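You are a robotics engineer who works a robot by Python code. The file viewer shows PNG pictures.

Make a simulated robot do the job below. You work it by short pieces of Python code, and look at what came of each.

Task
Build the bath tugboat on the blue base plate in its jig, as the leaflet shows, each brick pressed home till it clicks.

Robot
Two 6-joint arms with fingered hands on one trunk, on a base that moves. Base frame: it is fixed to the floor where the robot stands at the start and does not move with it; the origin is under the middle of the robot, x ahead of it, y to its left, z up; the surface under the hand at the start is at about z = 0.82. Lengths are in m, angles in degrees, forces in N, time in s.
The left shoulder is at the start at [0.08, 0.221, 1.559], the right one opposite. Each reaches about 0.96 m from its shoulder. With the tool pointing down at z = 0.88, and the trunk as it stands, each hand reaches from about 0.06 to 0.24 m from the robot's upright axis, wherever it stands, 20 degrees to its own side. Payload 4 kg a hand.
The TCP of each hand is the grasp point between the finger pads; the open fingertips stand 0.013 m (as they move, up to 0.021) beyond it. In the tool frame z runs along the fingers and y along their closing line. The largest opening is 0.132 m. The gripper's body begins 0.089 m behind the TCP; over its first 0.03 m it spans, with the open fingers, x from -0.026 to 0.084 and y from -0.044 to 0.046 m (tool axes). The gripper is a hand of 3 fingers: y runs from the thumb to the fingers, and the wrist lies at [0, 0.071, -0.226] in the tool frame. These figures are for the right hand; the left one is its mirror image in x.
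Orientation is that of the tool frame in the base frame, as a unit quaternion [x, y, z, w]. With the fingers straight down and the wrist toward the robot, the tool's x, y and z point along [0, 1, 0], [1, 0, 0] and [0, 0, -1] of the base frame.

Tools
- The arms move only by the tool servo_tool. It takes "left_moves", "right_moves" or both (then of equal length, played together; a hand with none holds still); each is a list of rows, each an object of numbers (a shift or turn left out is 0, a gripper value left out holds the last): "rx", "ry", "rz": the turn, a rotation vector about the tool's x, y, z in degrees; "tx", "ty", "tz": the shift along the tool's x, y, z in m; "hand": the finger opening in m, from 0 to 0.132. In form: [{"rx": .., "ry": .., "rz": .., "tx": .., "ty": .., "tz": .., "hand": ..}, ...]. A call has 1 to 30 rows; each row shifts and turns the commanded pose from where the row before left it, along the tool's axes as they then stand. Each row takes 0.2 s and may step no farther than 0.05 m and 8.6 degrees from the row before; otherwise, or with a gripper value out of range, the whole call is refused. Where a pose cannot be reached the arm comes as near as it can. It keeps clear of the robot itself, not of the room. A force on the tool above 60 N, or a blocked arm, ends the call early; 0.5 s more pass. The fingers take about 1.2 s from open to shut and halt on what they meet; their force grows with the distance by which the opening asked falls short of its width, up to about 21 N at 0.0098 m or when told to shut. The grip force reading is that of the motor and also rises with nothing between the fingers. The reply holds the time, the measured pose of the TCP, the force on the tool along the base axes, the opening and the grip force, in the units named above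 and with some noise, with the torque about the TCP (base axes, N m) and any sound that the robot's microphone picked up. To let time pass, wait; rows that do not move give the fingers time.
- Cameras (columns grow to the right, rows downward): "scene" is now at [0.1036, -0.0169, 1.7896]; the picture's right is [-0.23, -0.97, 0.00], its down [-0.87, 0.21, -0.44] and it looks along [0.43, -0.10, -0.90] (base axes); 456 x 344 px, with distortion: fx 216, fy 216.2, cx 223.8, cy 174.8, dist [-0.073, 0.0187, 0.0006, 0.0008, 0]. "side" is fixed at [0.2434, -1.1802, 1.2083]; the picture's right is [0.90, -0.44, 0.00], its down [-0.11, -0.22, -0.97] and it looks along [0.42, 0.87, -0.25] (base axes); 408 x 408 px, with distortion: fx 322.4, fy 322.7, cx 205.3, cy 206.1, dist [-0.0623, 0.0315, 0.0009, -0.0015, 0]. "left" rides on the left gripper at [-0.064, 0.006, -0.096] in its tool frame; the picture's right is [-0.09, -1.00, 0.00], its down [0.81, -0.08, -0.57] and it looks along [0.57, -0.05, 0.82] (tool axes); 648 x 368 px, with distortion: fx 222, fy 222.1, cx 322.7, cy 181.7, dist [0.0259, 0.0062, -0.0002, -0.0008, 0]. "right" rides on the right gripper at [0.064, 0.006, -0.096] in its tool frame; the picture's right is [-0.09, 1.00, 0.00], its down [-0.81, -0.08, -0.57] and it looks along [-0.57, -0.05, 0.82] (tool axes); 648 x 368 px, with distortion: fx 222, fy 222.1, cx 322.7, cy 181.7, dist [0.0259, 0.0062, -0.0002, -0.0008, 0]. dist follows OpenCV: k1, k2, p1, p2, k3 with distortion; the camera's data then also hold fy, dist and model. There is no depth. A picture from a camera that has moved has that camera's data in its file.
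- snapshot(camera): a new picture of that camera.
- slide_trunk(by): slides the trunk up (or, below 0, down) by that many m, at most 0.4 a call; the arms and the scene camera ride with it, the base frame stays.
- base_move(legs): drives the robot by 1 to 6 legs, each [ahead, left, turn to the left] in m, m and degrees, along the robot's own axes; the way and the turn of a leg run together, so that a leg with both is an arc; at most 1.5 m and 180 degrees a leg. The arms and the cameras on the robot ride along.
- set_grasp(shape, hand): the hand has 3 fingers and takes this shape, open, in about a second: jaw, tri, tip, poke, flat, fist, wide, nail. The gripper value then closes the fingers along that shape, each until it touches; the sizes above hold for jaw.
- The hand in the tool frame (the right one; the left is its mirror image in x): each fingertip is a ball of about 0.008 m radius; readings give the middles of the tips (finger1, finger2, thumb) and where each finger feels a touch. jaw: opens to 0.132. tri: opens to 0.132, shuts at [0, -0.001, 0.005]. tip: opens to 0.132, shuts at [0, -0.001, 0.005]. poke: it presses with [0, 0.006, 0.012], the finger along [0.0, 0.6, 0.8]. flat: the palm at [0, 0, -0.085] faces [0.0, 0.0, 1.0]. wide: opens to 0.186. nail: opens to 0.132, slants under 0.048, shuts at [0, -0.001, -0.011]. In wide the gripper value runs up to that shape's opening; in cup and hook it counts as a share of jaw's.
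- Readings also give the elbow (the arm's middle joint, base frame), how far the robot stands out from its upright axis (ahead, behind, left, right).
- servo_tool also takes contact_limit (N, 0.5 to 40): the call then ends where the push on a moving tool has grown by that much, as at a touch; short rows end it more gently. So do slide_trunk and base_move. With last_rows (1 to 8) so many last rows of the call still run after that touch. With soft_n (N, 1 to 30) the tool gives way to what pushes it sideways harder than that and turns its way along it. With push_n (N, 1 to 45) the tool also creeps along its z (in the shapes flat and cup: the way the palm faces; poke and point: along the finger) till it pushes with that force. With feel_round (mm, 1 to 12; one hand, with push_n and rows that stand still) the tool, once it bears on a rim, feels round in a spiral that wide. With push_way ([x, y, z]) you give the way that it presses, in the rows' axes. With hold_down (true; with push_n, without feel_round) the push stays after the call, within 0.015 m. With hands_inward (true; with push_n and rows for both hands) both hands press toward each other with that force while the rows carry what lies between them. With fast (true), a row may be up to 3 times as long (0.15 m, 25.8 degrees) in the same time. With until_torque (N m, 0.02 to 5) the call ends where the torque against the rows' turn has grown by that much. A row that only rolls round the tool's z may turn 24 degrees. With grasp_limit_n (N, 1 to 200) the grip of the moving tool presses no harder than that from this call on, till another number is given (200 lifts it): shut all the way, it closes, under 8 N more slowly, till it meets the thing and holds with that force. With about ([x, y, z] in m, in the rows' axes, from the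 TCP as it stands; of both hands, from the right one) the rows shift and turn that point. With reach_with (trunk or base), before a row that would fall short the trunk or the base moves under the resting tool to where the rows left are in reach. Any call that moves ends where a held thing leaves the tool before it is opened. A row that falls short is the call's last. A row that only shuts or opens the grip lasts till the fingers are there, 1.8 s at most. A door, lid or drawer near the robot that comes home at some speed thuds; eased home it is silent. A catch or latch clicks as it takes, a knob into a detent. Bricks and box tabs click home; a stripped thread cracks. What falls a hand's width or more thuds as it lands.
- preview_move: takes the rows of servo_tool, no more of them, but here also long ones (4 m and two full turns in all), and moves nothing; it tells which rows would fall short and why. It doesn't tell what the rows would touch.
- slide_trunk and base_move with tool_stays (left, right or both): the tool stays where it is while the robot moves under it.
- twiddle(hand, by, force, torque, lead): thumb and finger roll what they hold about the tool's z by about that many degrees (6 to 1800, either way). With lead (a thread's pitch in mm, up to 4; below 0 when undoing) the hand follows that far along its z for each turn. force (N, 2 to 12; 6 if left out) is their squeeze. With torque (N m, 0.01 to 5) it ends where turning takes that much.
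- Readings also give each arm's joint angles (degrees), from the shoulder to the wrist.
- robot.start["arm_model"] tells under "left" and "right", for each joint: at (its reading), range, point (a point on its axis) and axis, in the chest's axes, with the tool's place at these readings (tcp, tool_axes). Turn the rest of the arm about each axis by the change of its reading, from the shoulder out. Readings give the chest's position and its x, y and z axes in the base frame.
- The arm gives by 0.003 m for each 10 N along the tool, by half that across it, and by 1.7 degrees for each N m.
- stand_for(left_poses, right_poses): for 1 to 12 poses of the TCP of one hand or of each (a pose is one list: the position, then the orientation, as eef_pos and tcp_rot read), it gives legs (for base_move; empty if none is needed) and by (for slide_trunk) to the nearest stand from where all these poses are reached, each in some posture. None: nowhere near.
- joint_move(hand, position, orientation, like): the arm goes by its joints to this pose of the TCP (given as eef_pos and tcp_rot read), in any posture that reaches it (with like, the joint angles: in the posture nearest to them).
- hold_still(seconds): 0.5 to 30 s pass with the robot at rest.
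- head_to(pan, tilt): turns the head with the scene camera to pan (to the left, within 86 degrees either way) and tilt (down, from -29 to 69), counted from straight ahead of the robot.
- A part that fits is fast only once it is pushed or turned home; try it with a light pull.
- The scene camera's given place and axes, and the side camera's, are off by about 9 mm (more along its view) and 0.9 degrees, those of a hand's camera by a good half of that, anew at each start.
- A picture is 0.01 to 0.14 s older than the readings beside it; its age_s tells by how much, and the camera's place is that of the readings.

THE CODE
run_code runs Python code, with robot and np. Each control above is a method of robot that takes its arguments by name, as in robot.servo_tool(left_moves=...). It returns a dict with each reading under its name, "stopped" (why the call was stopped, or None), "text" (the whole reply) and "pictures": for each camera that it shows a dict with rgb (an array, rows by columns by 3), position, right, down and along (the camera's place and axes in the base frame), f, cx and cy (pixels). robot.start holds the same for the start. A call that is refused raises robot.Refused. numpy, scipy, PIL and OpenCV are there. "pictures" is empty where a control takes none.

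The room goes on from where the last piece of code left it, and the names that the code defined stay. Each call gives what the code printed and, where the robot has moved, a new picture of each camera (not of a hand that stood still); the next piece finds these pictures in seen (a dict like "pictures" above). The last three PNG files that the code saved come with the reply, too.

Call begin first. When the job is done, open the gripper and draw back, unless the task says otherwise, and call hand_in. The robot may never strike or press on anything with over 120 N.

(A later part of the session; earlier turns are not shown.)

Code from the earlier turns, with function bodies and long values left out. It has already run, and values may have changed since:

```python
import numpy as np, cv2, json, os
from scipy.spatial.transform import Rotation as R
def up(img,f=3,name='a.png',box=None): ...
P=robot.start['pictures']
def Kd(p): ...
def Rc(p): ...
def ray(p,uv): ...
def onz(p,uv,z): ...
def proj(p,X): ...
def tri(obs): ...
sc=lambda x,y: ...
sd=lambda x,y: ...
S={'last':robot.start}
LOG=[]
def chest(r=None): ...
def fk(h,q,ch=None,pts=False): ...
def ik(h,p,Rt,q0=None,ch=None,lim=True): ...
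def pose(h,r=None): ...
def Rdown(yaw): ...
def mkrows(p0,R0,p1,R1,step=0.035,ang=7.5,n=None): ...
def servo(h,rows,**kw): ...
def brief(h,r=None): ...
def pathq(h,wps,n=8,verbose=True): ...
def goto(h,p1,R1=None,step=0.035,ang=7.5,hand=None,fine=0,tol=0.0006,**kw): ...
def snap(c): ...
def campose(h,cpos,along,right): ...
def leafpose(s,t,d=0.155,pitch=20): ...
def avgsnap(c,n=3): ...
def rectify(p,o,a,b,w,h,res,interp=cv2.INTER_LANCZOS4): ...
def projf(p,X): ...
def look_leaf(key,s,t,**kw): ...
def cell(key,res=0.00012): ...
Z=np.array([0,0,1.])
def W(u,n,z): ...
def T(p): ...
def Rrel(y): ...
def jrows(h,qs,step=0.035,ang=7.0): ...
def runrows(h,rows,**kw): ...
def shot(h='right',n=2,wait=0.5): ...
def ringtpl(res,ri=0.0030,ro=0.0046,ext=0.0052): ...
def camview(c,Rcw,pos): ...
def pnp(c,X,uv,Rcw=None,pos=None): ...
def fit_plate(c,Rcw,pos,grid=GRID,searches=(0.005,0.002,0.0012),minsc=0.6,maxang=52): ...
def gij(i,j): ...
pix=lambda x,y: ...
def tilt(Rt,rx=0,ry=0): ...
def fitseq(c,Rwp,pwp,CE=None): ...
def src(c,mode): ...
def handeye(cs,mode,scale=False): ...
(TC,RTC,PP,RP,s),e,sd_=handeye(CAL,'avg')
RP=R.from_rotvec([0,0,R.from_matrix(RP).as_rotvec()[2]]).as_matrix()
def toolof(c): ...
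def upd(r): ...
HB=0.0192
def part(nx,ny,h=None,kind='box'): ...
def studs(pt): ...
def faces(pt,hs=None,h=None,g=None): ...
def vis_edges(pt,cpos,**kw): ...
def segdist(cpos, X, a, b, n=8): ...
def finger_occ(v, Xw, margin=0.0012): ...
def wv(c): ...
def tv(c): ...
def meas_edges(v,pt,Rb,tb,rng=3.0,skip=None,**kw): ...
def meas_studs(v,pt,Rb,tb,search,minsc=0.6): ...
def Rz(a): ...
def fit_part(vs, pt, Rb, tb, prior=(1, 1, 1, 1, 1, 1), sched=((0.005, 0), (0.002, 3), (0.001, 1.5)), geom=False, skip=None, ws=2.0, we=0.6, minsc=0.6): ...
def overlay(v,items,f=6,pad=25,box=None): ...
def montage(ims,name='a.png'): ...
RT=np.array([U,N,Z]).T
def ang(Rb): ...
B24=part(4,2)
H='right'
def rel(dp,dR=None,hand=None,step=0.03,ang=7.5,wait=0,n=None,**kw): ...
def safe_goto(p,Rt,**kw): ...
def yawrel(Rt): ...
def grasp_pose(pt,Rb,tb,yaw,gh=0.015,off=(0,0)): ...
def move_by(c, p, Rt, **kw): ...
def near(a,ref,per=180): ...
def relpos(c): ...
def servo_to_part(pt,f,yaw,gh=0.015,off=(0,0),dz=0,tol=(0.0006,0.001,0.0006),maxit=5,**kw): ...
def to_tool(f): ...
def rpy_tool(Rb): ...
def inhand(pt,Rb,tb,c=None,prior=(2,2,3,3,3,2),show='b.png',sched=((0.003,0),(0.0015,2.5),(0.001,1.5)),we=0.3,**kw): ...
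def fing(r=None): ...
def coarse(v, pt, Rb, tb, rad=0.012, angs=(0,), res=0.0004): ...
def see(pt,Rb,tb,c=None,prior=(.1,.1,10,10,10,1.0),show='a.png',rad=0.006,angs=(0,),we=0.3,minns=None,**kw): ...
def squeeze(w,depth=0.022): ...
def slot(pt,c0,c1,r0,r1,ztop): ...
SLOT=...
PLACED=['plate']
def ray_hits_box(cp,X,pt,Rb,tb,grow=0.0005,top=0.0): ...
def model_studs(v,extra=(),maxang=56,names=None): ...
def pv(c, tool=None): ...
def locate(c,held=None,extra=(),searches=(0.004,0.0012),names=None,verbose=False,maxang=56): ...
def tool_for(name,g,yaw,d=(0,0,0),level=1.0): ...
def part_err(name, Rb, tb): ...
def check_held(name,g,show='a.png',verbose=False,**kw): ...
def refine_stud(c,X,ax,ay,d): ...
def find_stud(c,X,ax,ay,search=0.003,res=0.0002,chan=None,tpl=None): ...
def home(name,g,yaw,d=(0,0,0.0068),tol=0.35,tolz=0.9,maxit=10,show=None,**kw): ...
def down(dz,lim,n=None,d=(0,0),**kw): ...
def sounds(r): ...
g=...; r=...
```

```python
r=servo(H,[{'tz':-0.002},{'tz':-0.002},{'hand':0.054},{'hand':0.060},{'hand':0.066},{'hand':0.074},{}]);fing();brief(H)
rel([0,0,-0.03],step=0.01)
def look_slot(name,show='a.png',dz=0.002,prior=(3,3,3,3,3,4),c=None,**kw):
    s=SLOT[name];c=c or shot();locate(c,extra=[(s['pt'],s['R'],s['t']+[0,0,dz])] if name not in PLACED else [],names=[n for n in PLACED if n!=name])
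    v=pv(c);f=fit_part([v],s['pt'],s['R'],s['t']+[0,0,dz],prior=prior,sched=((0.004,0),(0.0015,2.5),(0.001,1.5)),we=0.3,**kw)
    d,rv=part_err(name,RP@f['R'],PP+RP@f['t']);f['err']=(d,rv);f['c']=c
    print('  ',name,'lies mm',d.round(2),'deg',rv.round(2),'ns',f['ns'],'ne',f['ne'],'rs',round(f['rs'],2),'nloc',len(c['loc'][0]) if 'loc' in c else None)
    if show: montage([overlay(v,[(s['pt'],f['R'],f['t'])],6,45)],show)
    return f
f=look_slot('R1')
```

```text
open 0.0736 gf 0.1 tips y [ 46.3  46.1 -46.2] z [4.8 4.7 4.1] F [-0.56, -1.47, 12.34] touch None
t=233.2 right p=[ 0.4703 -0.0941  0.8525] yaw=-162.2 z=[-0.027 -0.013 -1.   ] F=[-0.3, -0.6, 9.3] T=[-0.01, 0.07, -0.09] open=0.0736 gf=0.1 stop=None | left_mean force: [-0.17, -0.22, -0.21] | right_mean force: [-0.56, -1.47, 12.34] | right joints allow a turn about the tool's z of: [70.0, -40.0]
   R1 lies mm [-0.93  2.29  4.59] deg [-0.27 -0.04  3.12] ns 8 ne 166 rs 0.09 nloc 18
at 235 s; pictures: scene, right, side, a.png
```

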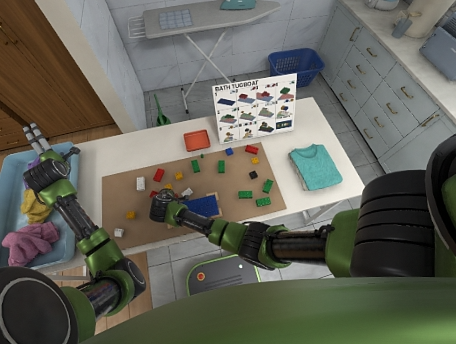

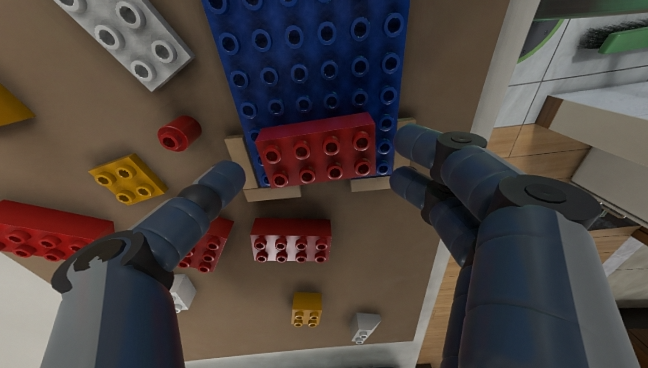

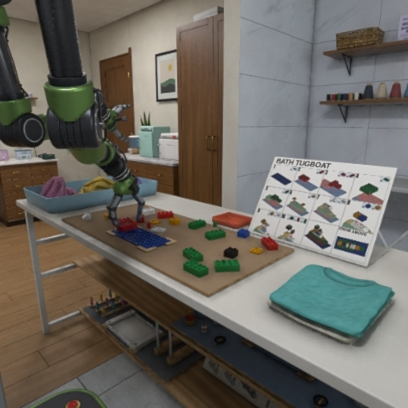

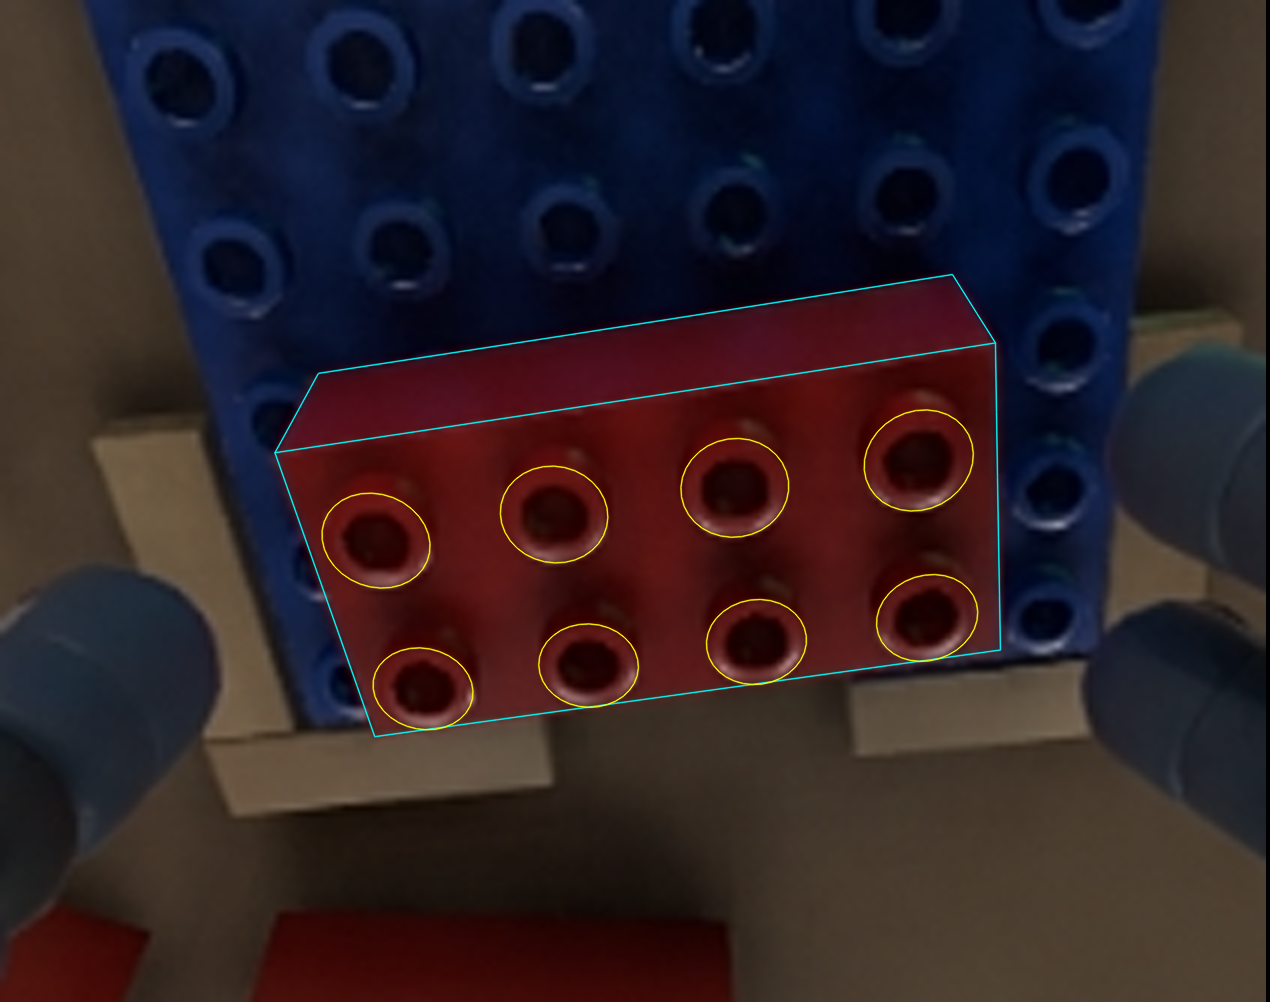

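```python
def regrasp_pose(name,f,yaw,gh=0.013,off=(0,0)):
    pt=SLOT[name]['pt'];Rb=RP@f['R'];tb=PP+RP@f['t'];a=ang(Rb)
    return grasp_pose(pt,Rb,tb,near(a,yaw,90),gh,off)
def servo_slot(name,f,yaw,gh=0.013,dz=0,off=(0,0),tol=0.0007,maxit=4):
    for it in range(maxit+1):
        p,Rt=regrasp_pose(name,f,yaw,gh,off);p=p+Z*dz;p0,R0=toolof(f['c']);d=R0.T@(p-p0);dr=np.degrees(R.from_matrix(R0.T@Rt).as_rotvec())
        print('  err mm',(d*1000).round(2),'deg',dr.round(2))
        if (np.abs(d).max()<tol and np.abs(dr).max()<0.4) or it==maxit: break
        r=move_by(f['c'],p,Rt,contact_limit=3)
        if r['stopped']: brief(H);raise Exception(r['stopped'])
        f=track_slot(name,f)
    return f
def track_slot(name,f,show=None):
    s=SLOT[name];c=shot();locate(c,extra=[(s['pt'],f['R'],f['t'])],names=[n for n in PLACED if n!=name]);v=pv(c)
    f=fit_part([v],s['pt'],f['R'],f['t'],prior=(2,2,3,3,3,2),sched=((0.004,0),(0.0015,2.5),(0.001,1.5)),we=0.3);f['c']=c
    f['err']=d,rv=part_err(name,RP@f['R'],PP+RP@f['t']);print('  ',name,'lies mm',d.round(2),'deg',rv.round(2),'ns',f['ns'])
    if show: montage([overlay(v,[(s['pt'],f['R'],f['t'])],6,45)],show)
    return f
def slot_to_tool(f):
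    p,Rt=toolof(f['c']);return Rt.T@RP@f['R'],Rt.T@(PP+RP@f['t']-p)
f=servo_slot('R1',f,180,gh=0.0135)
Rb,tb=slot_to_tool(f);print(tb*1000,rpy_tool(Rb));g=dict(R=Rb,t=tb)
SCH=((0.005,0),(0.0015,2.5),(0.001,1.5))
r=servo(H,[{'hand':0.066},{'hand':0.062},{'hand':0.058},{},{}]);fing()
g=check_held('R1',g,show=None,sched=SCH)
rel([0,0,-0.008],n=4);fing()
g=check_held('R1',g,show=None,sched=SCH)
upd(robot.hold_still(seconds=3));g=check_held('R1',g,sched=SCH);fing()
```

```text
err mm [-0.84  0.78 19.21] deg [ 1.62 -0.18 -2.87]
   R1 lies mm [-1.05  2.23  4.33] deg [-0.32 -0.11  3.23] ns 8
  err mm [-0.93 -0.48  0.1 ] deg [ 0.08 -0.06  0.22]
   R1 lies mm [-0.99  2.3   4.43] deg [-0.33  0.02  3.13] ns 8
  err mm [0.1  0.62 0.31] deg [ 0.07  0.42 -0.25]
   R1 lies mm [-0.99  2.26  4.52] deg [-0.25  0.04  3.18] ns 8
  err mm [ 0.04  0.37 -0.45] deg [-0.28 -0.22 -0.26]
[ 0.0585  0.3396 -6.0475] [ -0.53  -0.27 -90.26]
   open 0.059 gf 1.9 tips y [ 37.5  38.4 -38.2] z [4.6 4.5 4.1] F [-0.55, -0.37, 2.45] touch None
  inhand mm [-0.13 -0.07 -4.47] rpy [ -0.39  -0.39 -89.81] ns 8 ne 130 rs 0.08 re 0.2 sd [0.24 0.2  0.14 0.08 0.03 0.11]
   R1 off slot mm [-1.43  2.88  4.37] deg [-0.11  0.2   2.72] n 18 F [0.03, -0.48, 3.41]
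   open 0.0566 gf 0.9 tips y [ 37.1  36.4 -36.8] z [5.3 4.4 3.9] F [0.5, -0.2, 8.1] touch None
  inhand mm [-0.7  -1.38  3.94] rpy [ -0.73  -0.35 -89.56] ns 8 ne 134 rs 0.07 re 0.19 sd [0.25 0.22 0.15 0.08 0.03 0.13]
   R1 off slot mm [-1.45  2.93  4.44] deg [-0.33 -0.01  2.96] n 18 F [-0.04, 0.19, 5.71]
  inhand mm [-0.74 -1.38  4.01] rpy [ -0.69  -0.31 -89.58] ns 8 ne 134 rs 0.07 re 0.2 sd [0.26 0.22 0.15 0.08 0.03 0.13]
   R1 off slot mm [-1.49  2.95  4.39] deg [-0.29 -0.05  2.98] n 18 F [0.16, 0.1, 6.15]
   open 0.0575 gf 0.8 tips y [ 37.1  36.4 -38.1] z [5.3 4.4 4.6] F [0.16, 0.1, 6.15] touch None
at 247 s; pictures: scene, right, side, a.png
```

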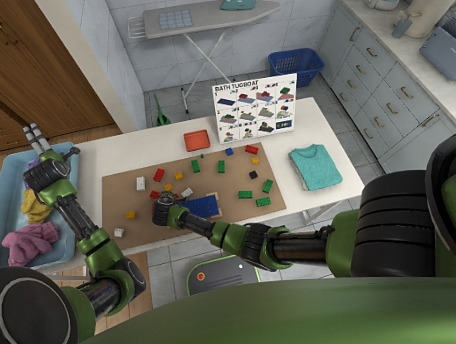

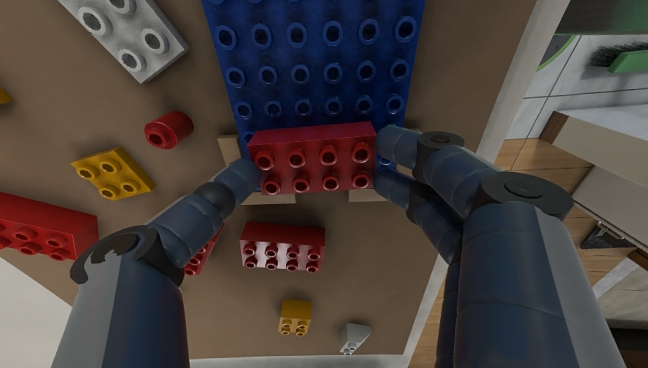

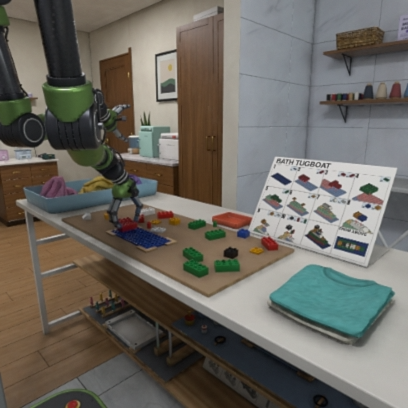

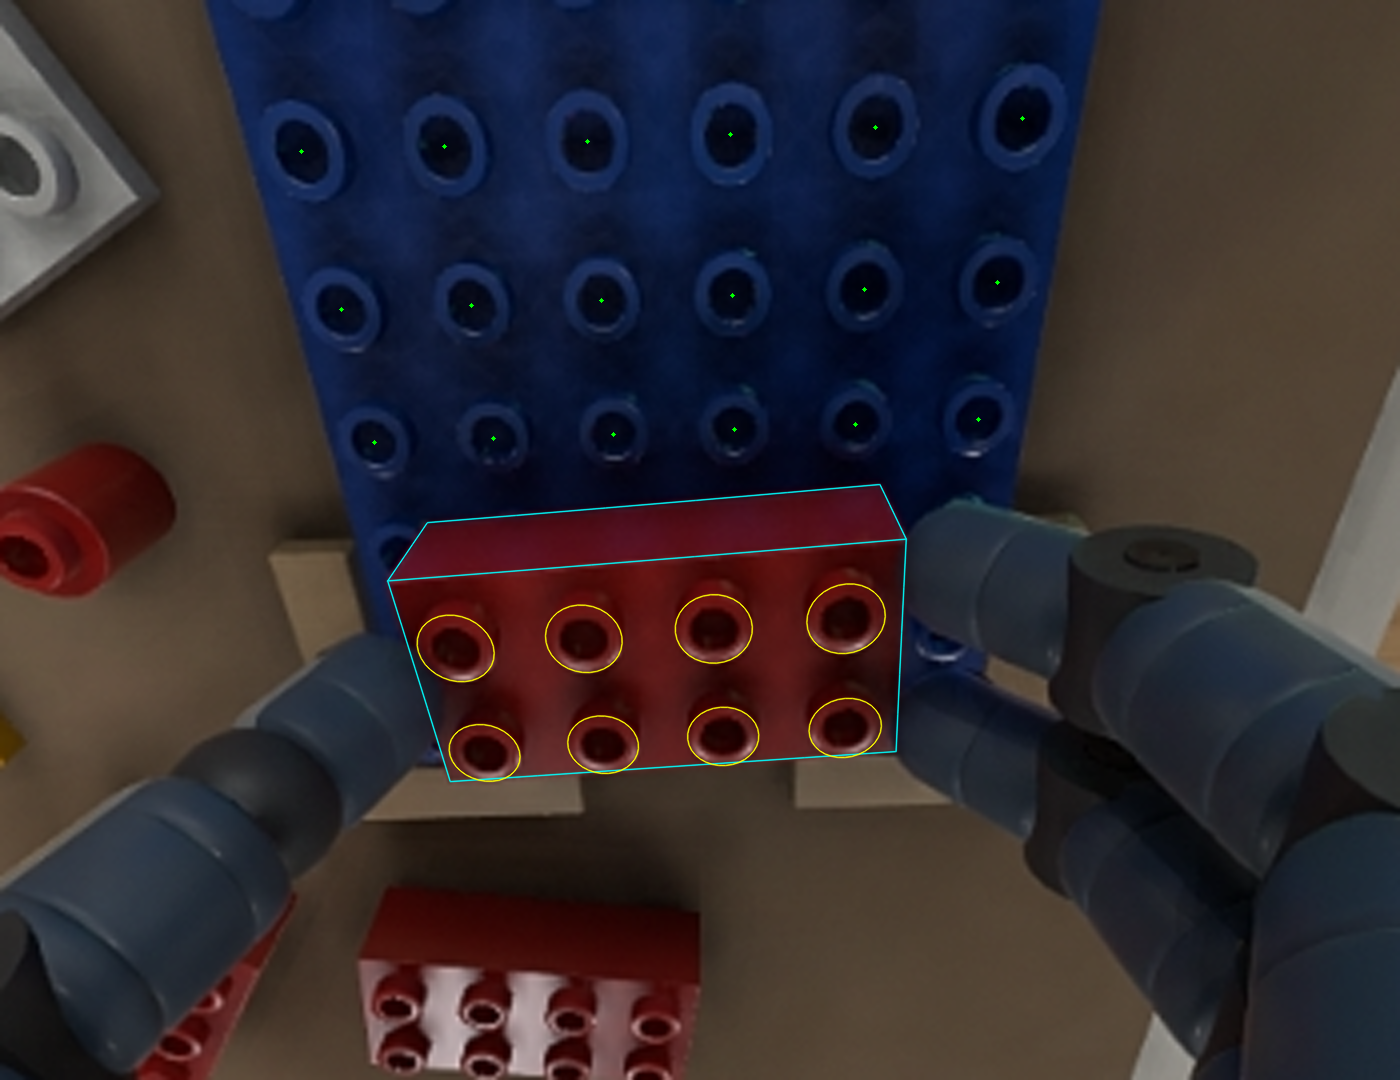

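```python
def probe(tag=''):
    global g
    c=shot(n=1);v=tv(c);g=fit_part([v],B24,g['R'],g['t'],prior=(2,2,3,3,3,3),sched=((0.005,0),(0.001,1.5)),we=0.3);g['c']=c;r=S['last'];Rt=pose(H)[1]
    tp=np.array(r['right_fingertips'])*1000
    print(tag,'brick',(g['t']*1000).round(1),'ball over top',(g['t'][2]*1000+4.6-tp[:,2]).round(1),'off face',(np.abs(tp[:,1]-g['t'][1]*1000)-31.9).round(1),'F tool',(Rt.T@r['right_mean force']).round(1),'T',(Rt.T@r['right_torque']).round(2),'gf',r['right_grip_force'],'touch' if r.get('right_touch') else '')
probe()
for i in range(7):
    rel([0,0,-0.0012]);probe(i)
```

```text
brick [-0.8 -1.4  4.1] ball over top [3.4 4.3 4.1] off face [6.6 5.9 4.8] F tool [ 0.1 -0.6 -5.6] T [ 0.19  0.02 -0.04] gf 0.3 
0 brick [-0.  -1.3  5.1] ball over top [4.8 5.3 5.1] off face [5.4 5.8 4.9] F tool [ 0.1 -0.2 -3.9] T [-0.02 -0.01 -0.  ] gf 0.7 
1 brick [-0.5 -0.9  5.9] ball over top [5.6 6.1 5.9] off face [5.  5.4 5.3] F tool [-0.3  0.  -1.8] T [-0.    0.    0.02] gf 0.0 
2 brick [-0.2 -1.1  6.3] ball over top [6.  6.5 6.3] off face [5.2 5.6 5.1] F tool [ 0.6 -0.4 -1. ] T [-0.03 -0.01 -0.01] gf 0.1 
STOP stopped in row 1 (right hand): the held thing left the tool; the commanded pose is now the measured one
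3 brick [-0.2 -0.6  6.3] ball over top [6.6 5.8 6.3] off face [5.1 5.4 5.6] F tool [-0.4 -0.2 -0.5] T [-0.01 -0.03  0.01] gf 0.0 
4 brick [-0.1 -0.9  7.5] ball over top [7.8 7.  7.5] off face [5.4 5.7 5.3] F tool [ 0.1  0.1 -0.3] T [ 0.02 -0.02  0.02] gf 0.1 
5 brick [ 0.2 -1.1  8.7] ball over top [9.  8.2 8.7] off face [5.6 5.9 5.1] F tool [ 0.2  0.1 -0.2] T [-0.02 -0.02  0.02] gf 0.1 
6 brick [-0.  -0.5 10. ] ball over top [10.3  9.5 10. ] off face [5.  5.3 5.7] F tool [-0.1  0.1  0.2] T [ 0.   -0.03 -0.03] gf 0.1
at 254 s; pictures: scene, right, side
```

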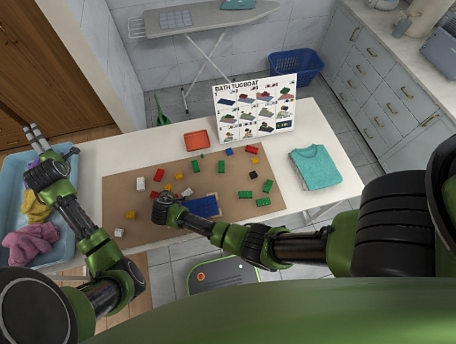

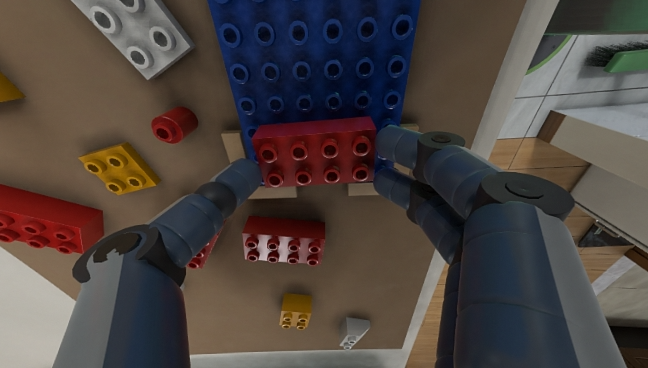

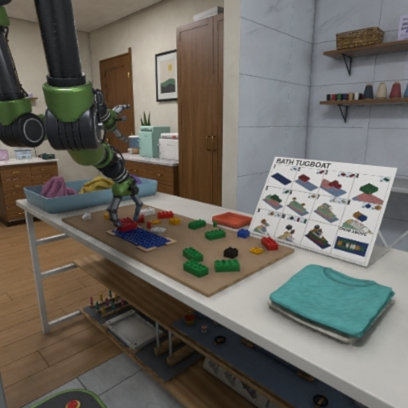

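```python
servo(H,[{'hand':0.070},{}]);servo(H,[{'hand':0.0615},{},{}]);probe('start')
rel([0,g['t'][1],0.005]);probe('d')
for i in range(8):
    rel([0,0,0.002]);probe(f'down{i}')
for i in range(5):
    rel([0,0,-0.002]);probe(f'up{i}');print('   z',S['last']['right_eef_pos'][2]-g['t'][2])
```

```text
start brick [ 0.  -0.4 10. ] ball over top [ 9.9  9.7 10.7] off face [7.  5.9 7.7] F tool [-0.1  0.1  0.2] T [-0.02  0.03 -0.01] gf 0.0 
d brick [ 0.2 -0.7  5.3] ball over top [5.2 5.  6. ] off face [7.3 6.2 7.4] F tool [ 0.3 -0.3 -0.1] T [-0.06  0.04 -0.  ] gf 0.0 
down0 brick [-0.5 -0.6  3.1] ball over top [2.6 2.8 3.8] off face [7.3 6.1 7.5] F tool [-0.2  0.1 -0.5] T [0.04 0.04 0.  ] gf 0.1 
down1 brick [-0.2 -0.7  1.7] ball over top [1.2 1.4 2.4] off face [7.4 6.2 7.4] F tool [ 0.2 -0.3 -1.3] T [ 0.04  0.01 -0.01] gf 0.0 
down2 brick [-0.4 -0.1 -0.9] ball over top [-1.4 -1.3 -0.2] off face [6.8 7.1 8. ] F tool [ 0.2 -0.1 -0.8] T [0. 0. 0.] gf 0.1 
down3 brick [-0.1 -0.3 -2.8] ball over top [-3.3 -3.2 -2.1] off face [7.  7.3 7.8] F tool [ 0.1 -0.2 -0.5] T [-0.   -0.02 -0.02] gf 0.1 
down4 brick [ 0.  -0.1 -4.6] ball over top [-5.1 -5.  -3.9] off face [6.8 7.1 8. ] F tool [-0.1 -0.   0.1] T [-0.02 -0.02 -0.  ] gf 0.1 
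down5 brick [-0.4  0.1 -7.3] ball over top [-7.8 -7.7 -6.6] off face [6.6 6.9 8.2] F tool [ 0.1  0.3 -0.7] T [ 0.   -0.01  0.02] gf 0.0 
down6 brick [-0.2 -0.1 -8.8] ball over top [-9.3 -9.2 -8.1] off face [6.8 7.1 8. ] F tool [ 0.2  0.4 -0.5] T [0.02 0.02 0.  ] gf 0.1 
down7 brick [-1.1 -0.1 -9.7] ball over top [-10.2 -10.1  -9. ] off face [6.8 7.1 8. ] F tool [ 0.2  0.3 -5.8] T [-0.22 -0.   -0.  ] gf 0.1 touch
up0 brick [-1.7 -0.3 -9.3] ball over top [-9.8 -9.7 -8.6] off face [7.  7.3 7.8] F tool [-0.2 -0.5 -1.8] T [-0.01 -0.03 -0.01] gf 0.0 
   z 0.8668530433185853
up1 brick [-0.8 -0.1 -7.8] ball over top [-8.3 -8.2 -7.1] off face [6.8 7.1 8. ] F tool [-0.   0.4 -0.4] T [ 0.01 -0.04  0.  ] gf 0.2 
   z 0.8652795624781323
up2 brick [-0.7 -0.1 -5. ] ball over top [-5.5 -5.4 -4.3] off face [6.8 7.1 8. ] F tool [ 0.1 -0.1 -0.4] T [-0.03 -0.    0.01] gf 0.0 
   z 0.8661820076516207
up3 brick [-1.3 -0.1 -3.3] ball over top [-3.8 -3.7 -2.6] off face [6.8 7.1 8. ] F tool [ 0.4 -0.1  0.2] T [-0.01 -0.   -0.01] gf 0.0 
   z 0.8662495490360407
up4 brick [-1.3 -0.1 -1.1] ball over top [-1.6 -1.5 -0.4] off face [6.8 7.1 8. ] F tool [ 0.3  0.3 -0.4] T [ 0.01  0.03 -0.01] gf 0.0 
   z 0.866875640372072
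at 273 s; pictures: scene, right, side
```

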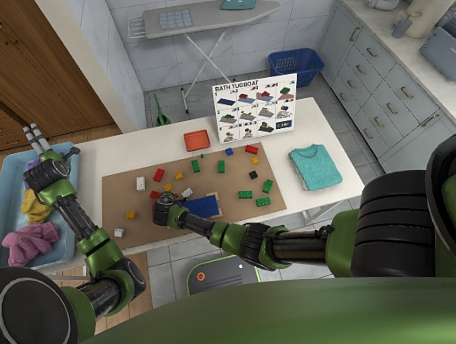

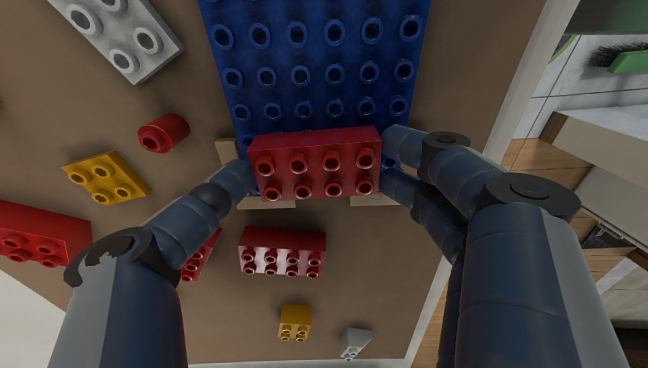

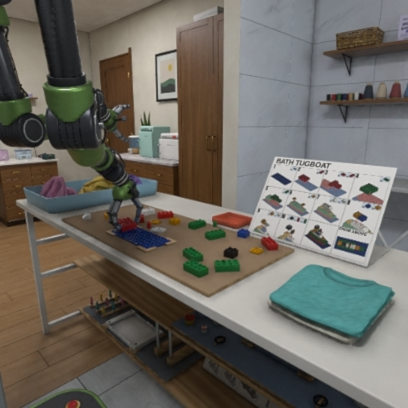

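```python
servo(H,[{'hand':0.072},{}])
f=track_slot('R1',f)
f=servo_slot('R1',f,180,gh=0.013)
Rb,tb=slot_to_tool(f);g=dict(R=Rb,t=tb+[0,0,0.001])
squeeze(0.064)
g=check_held('R1',g,show=None,sched=SCH)
rel([0,0,-0.004],n=2);fing()
g=check_held('R1',g,show=None,sched=SCH)
g=home('R1',g,180,sched=SCH)
down(0.006,2.5)
g=check_held('R1',g,show=None,sched=SCH);fing()
```

```text
R1 lies mm [-2.26  2.2   4.53] deg [-0.2   0.11  2.85] ns 8
  err mm [-1.24 -0.17  4.73] deg [-0.18 -0.26  0.52]
   R1 lies mm [-2.24  2.15  4.58] deg [-0.2   0.03  2.85] ns 8
  err mm [-0.31  0.89 -0.24] deg [-0.29  0.12  0.05]
   R1 lies mm [-2.27  2.18  4.53] deg [-0.17  0.15  2.85] ns 8
  err mm [ 0.06 -0.58  0.08] deg [ 0.4  -0.26  0.04]
   open 0.0538 gf 21.0 tips y [ 35.7  36.6 -32.4] z [5.4 5.4 3.2] F [-0.61, -0.43, 2.98] touch None
  inhand mm [ 0.3   2.04 -4.88] rpy [  1.52  -0.12 -89.69] ns 8 ne 120 rs 0.07 re 0.22 sd [0.25 0.21 0.14 0.07 0.03 0.11]
   R1 off slot mm [-2.25 -0.51  4.63] deg [ 0.85 -0.1   2.56] n 17 F [-1.52, -0.7, 4.12]
   open 0.0526 gf 21.0 tips y [ 35.4  34.7 -32.4] z [4.6 5.4 3.2] F [0.8, 0.0, -0.9] touch [[0.0116, 0.0327, 0.0051], [-0.0112, 0.0331, 0.0056], [0.0006, -0.0295, 0.0028]]
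  inhand mm [ 0.26  1.81 -4.57] rpy [  1.62  -0.19 -89.62] ns 8 ne 121 rs 0.07 re 0.22 sd [0.25 0.2  0.15 0.08 0.03 0.11]
   R1 off slot mm [-2.22  0.55  6.93] deg [ 1.19 -0.07  2.49] n 17 F [0.27, -0.46, -0.48]
  inhand mm [ 0.23  1.81 -4.53] rpy [  1.56  -0.17 -89.67] ns 8 ne 120 rs 0.06 re 0.16 sd [0.24 0.2  0.15 0.07 0.03 0.11]
   R1 off slot mm [ 0.17 -0.93  6.52] deg [ 0.02  0.05 -0.07] n 18 F [-0.22, -0.05, 0.16]
  inhand mm [ 0.25  1.81 -4.57] rpy [  1.6   -0.2  -89.65] ns 8 ne 120 rs 0.08 re 0.14 sd [0.25 0.21 0.15 0.07 0.03 0.11]
   R1 off slot mm [ 0.22 -0.12  6.68] deg [ 0.13  0.03 -0.06] n 18 F [0.04, -0.07, 0.1]
  down 0.006 F [-0.3, -1.3, 7.9] z 0.8613 free
  inhand mm [ 0.82  1.75 -4.36] rpy [  1.8    0.19 -89.73] ns 8 ne 120 rs 0.05 re 0.2 sd [0.24 0.2  0.14 0.07 0.03 0.11]
   R1 off slot mm [-0.25  0.01  3.28] deg [ 0.3  -0.24  0.04] n 17 F [-0.15, -0.58, 6.31]
   open 0.0537 gf 21.3 tips y [ 34.4  34.3 -32.4] z [5.3 5.6 3.2] F [-0.15, -0.58, 6.31] touch None
at 286 s; pictures: scene, right, side
```

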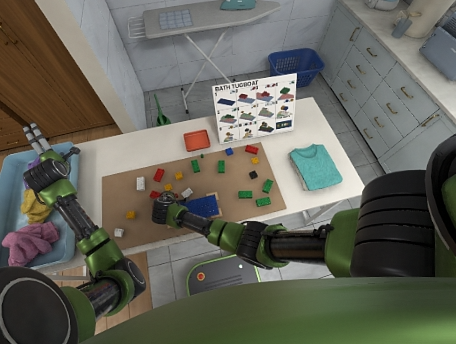

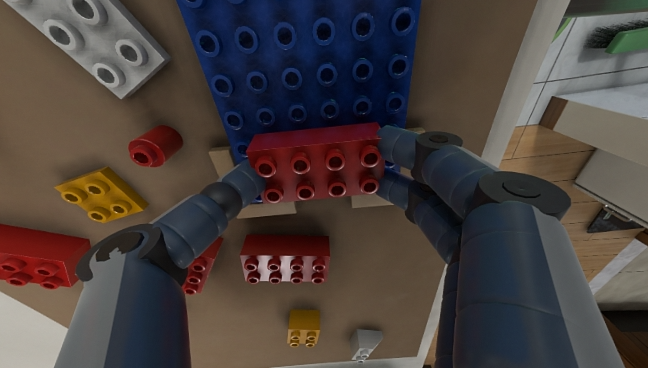

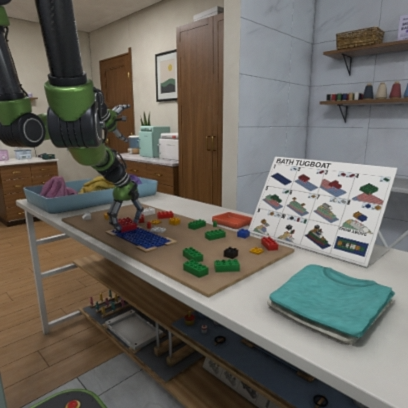

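```python
servo(H,[{'hand':0.078},{},{}]);fing()
f=look_slot('R1',dz=0.003,show=None)
rel([0,0,-0.03],step=0.01)
f=look_slot('R1',dz=0.003)
```

```text
open 0.0767 gf 0.1 tips y [ 47.3  47.4 -47.2] z [5.2 4.4 4.4] F [-0.08, -0.25, 1.62] touch None
   R1 lies mm [-0.1   0.    3.45] deg [ 0.49 -0.57  0.  ] ns 8 ne 161 rs 0.1 nloc 17
   R1 lies mm [-0.08  0.01  3.55] deg [ 0.44 -0.51 -0.01] ns 8 ne 168 rs 0.1 nloc 18
at 291 s; pictures: scene, right, side, a.png
```

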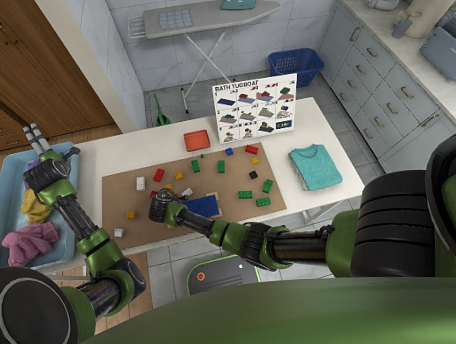

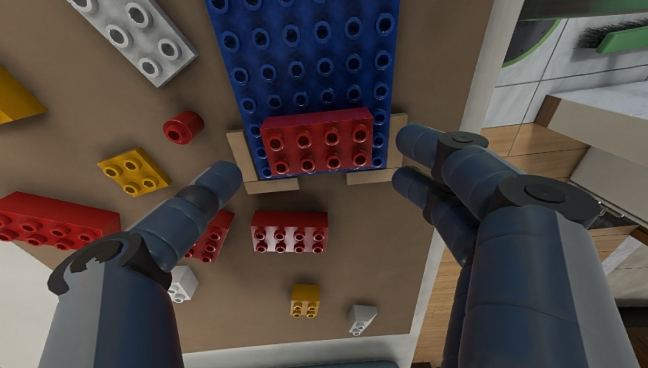

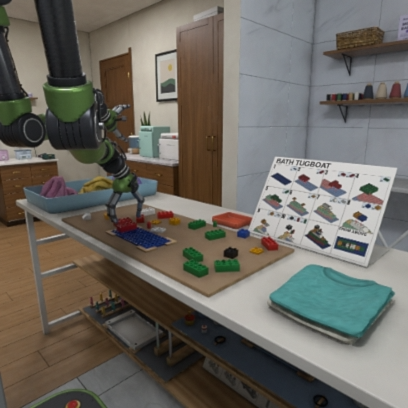

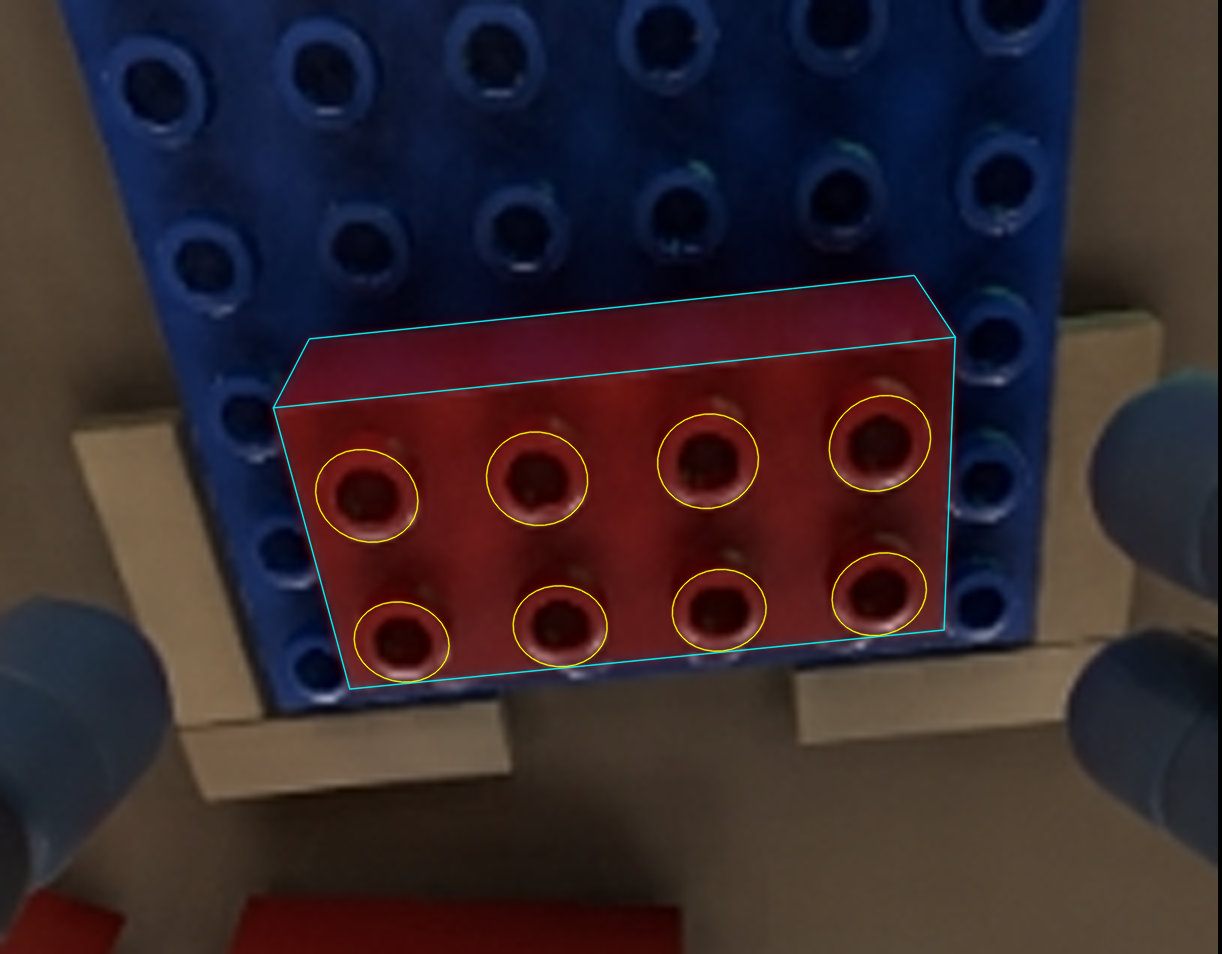

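```python
def press_pose(name,yaw,dz,off=(0,0),ty=0.003):
    s=SLOT[name];Rt=RP@RT.T@Rrel(yaw);return PP+RP@(s['t']+[off[0],off[1],0.0108+dz])-Rt[:,1]*ty,Rt
def goto_vis(p,Rt,extra=(),tol=0.0007,maxit=3,c=None):
    for it in range(maxit+1):
        if c is None: c=shot(n=1);locate(c,extra=extra)
        p0,R0=toolof(c);d=p-p0
        if (np.abs(d).max()<tol and np.degrees(R.from_matrix(R0.T@Rt).magnitude())<0.6) or it==maxit: break
        r=move_by(c,p,Rt,contact_limit=4);c=None
        if r['stopped']: brief(H);raise Exception(r['stopped'])
    print('  at',(RP.T@d*1000).round(2),'vis' in c);return c
servo(H,[{'hand':0.0},{},{}]);fing()
s=SLOT['R1'];c=goto_vis(*press_pose('R1',180,0.0035+0.005),extra=[(B24,s['R'],s['t']+[0,0,0.003])])
for F in [8,15,22,30]:
    r=servo(H,[{}]*8,push_n=F);print(F,sounds(r),round(r['right_eef_pos'][2]-PP[2]-HB-0.0108,4));fing()
    if sounds(r): break
print(r['text'])
```

```text
open 0.0 gf 20.8 tips y [ 0.8  0.3 -3.5] z [3.8 4.2 0.9] F [0.03, -0.05, 0.14] touch None
  at [-0.07 -0.62  0.16] True
8 {} -0.0009
   open 0.0 gf 21.0 tips y [-5.9 -4.9  5.6] z [ 0.9  0.3 -1.9] F [-0.34, -0.76, 6.63] touch None
   SOUND 300.6 heard click
15 {'heard': 'click'} -0.0076
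   open 0.0 gf 20.9 tips y [-6.  -6.   3.8] z [-0.3  0.2 -0.6] F [-2.15, -1.39, 10.86] touch [[0.0116, -0.0062, 0.0029], [-0.0107, -0.0056, 0.0029], [-0.0027, -0.0007, 0.0018]]
time: 300.6
left_eef_pos: [0.5724, 0.2995, 1.2067]
left_tcp_rot: [0.294, 0.678, 0.617, 0.27]
left_force: [-0.4, 0.5, 0.5]
left_mean force: [0.08, -0.03, -0.18]
left_torque: [-0.02, 0.01, 0.0]
left_opening: 0.1319
left_grip_force: 0.1
left_shape: jaw
left_fingertips: [[-0.0115, 0.0741, 0.0048], [0.0119, 0.0735, 0.0044], [0.0005, -0.0748, 0.0042]]
left_joint angles: [25.3, 5.1, 0.0, 109.8, 0.7, -70.2, -0.6]
left_elbow: [0.1784, -0.0743, 1.1892]
right_eef_pos: [0.4709, -0.0942, 0.8655]
right_tcp_rot: [0.81, -0.586, 0.0, -0.004]
right_force: [-4.8, -0.8, 15.0]
right_mean force: [-2.15, -1.39, 10.86]
right_torque: [-0.02, -0.07, -0.02]
right_opening: 0.0
right_grip_force: 20.9
right_shape: jaw
right_fingertips: [[0.0114, -0.006, -0.0003], [-0.0113, -0.006, 0.0002], [0.0003, 0.0038, -0.0006]]
right_touch: [[0.0116, -0.0062, 0.0029], [-0.0107, -0.0056, 0.0029], [-0.0027, -0.0007, 0.0018]]
right_joint angles: [-53.6, 13.2, 0.0, 64.2, -38.3, -57.0, -110.7]
right_elbow: [0.3009, -0.427, 1.2043]
right joints allow a turn about the tool's z of: [80.0, -40.0]
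trunk travel left (down, up): [-0.812, 0.028]
robot x, y, heading: [0.1176, -0.3573, 18.4]
stands out: [0.665, 0.29, 0.509, 0.32]
chest position: [0.1182, -0.3582, 1.5594]
chest axes: [[0.9494, 0.3139, -0.0002], [-0.3139, 0.9494, -0.0008], [0.0, 0.0008, 1.0]]
head pan, tilt: [-13.5, 63.4]
heard: click
at 301 s; pictures: scene, right, side
```

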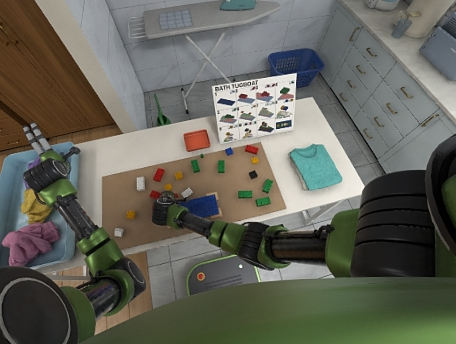

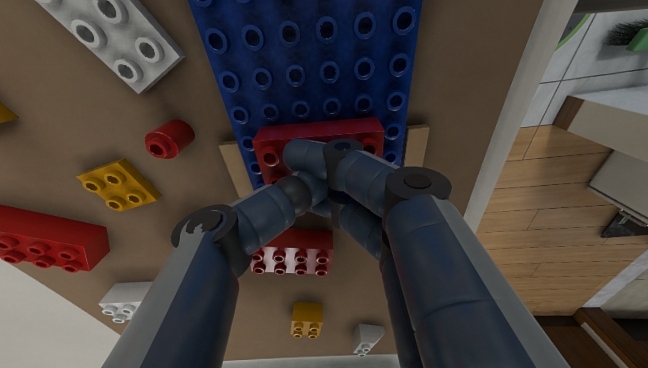

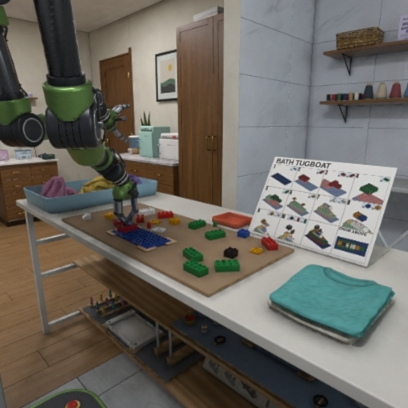

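```python
rel([0,0,-0.03],step=0.008);fing();servo(H,[{'hand':0.09},{},{}]);fing()
PLACED.append('R1')
f=look_slot('R1',dz=0)
```

```text
open 0.0 gf 21.1 tips y [-2.5 -1.   0.4] z [3.4 2.9 1.6] F [-0.2, 0.9, 0.3] touch None
   open 0.0894 gf 0.1 tips y [ 51.9  53.2 -54.5] z [5.9 4.9 4.7] F [0.23, -0.01, 0.25] touch None
   R1 lies mm [-0.15  0.29  1.07] deg [ 3.53  0.26 -0.3 ] ns 8 ne 169 rs 0.1 nloc 18
at 304 s; pictures: scene, right, side, a.png
```

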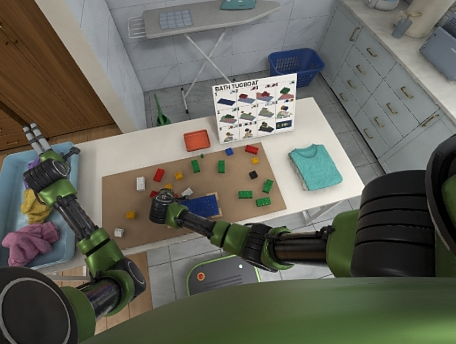

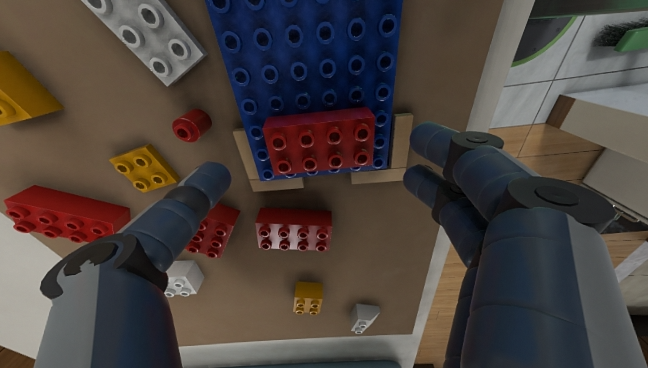

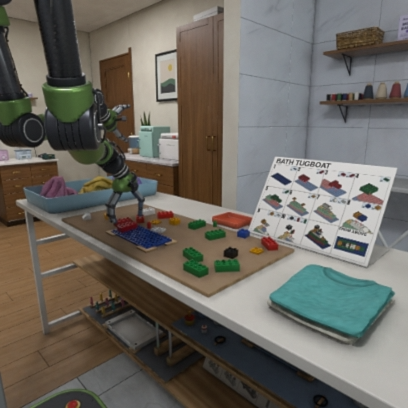

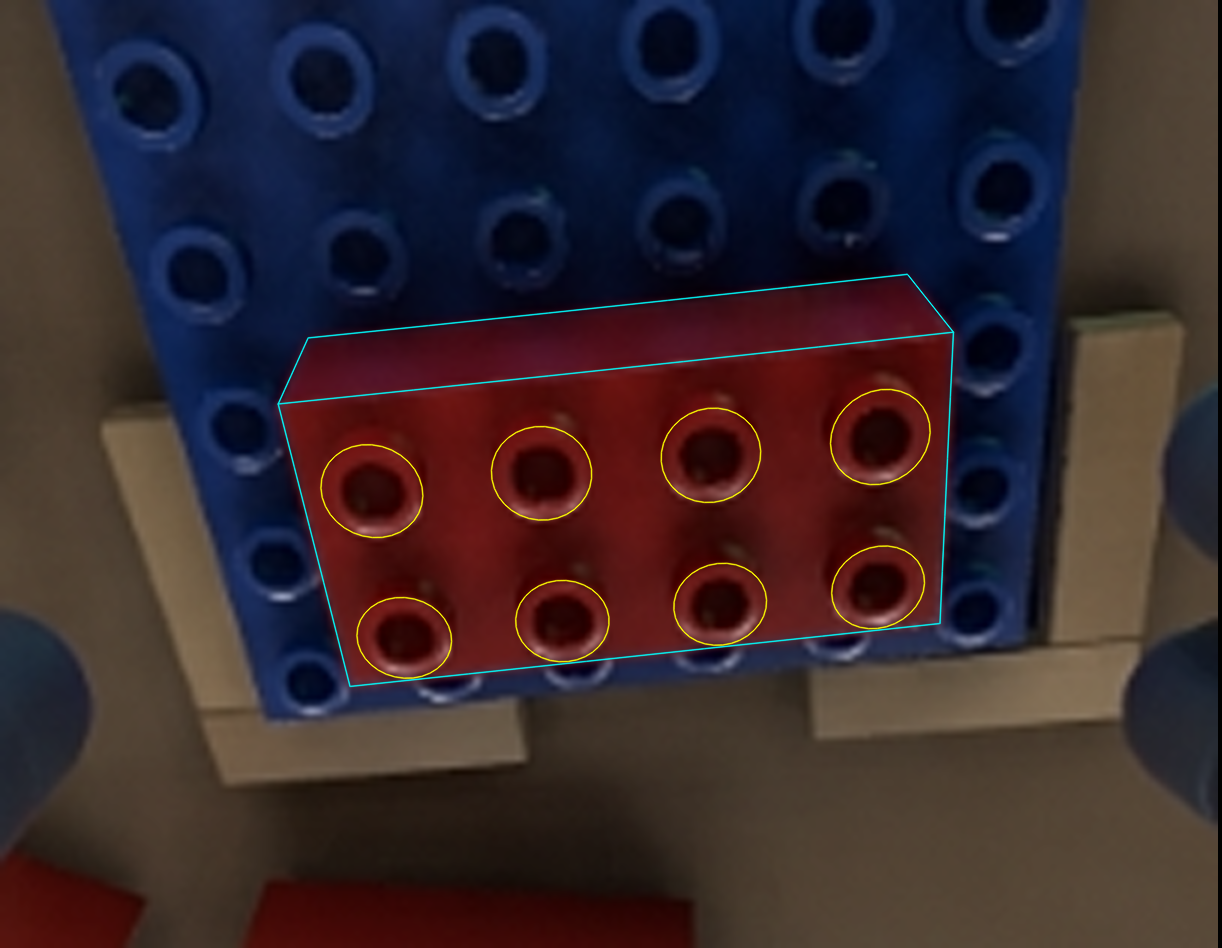

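```python
for r in LOG[-4:]: print(r['time'],sounds(r),r['right_force'],r['right_eef_pos'])
safe_goto(W(0.31,0.415,0.91),Rrel(180));c=shot()
def plate_pose(c,R0=None,p0=None,searches=(0.006,0.002,0.0012)):
    c.pop('vis',None);v=wv(c);R0=RP if R0 is None else R0;p0=PP if p0 is None else p0
    G,_=model_studs(pv(c),names=['plate'])
    f=fit_plate(c,R0.T@Rc(v),R0.T@(v['position']-p0),G,searches=searches)
    Rw=Rc(v)@f['R'].T;pw=v['position']-Rw@f['pos']
    print('  plate n',len(f['X']),'rms',round(f['rms'],2),'shift mm',(RP.T@(pw-PP)*1000).round(2),'rot',np.degrees(R.from_matrix(RP.T@Rw).as_rotvec()).round(2))
    return Rw,pw
Rw,pw=plate_pose(c,RP@R.from_rotvec([0.05,0,0]).as_matrix(),PP+RP@np.array([0,0.002,0.002]))
up(c['rgb'],5,'a.png',(190,0,470,280))
s2=avgsnap('side',4);up(np.hstack([P['side']['rgb'][205:260,95:185],s2['rgb'][205:260,95:185]]),9,'b.png')
```

```text
300.6 {'heard': 'click'} [-4.8, -0.8, 15.0] [0.4709, -0.0942, 0.8655]
302.1 {} [-0.2, 0.9, 0.3] [0.4731, -0.0941, 0.8917]
303.7 {} [0.6, -0.5, 0.2] [0.4727, -0.0941, 0.8915]
304.2 {} [0.3, -0.1, 0.3] [0.4727, -0.0942, 0.8915]
  plate n 45 rms 0.1 shift mm [1.13 0.55 2.62] rot [ 3.68  0.07 -0.49]
at 306 s; pictures: scene, right, side, a.png, b.png
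```

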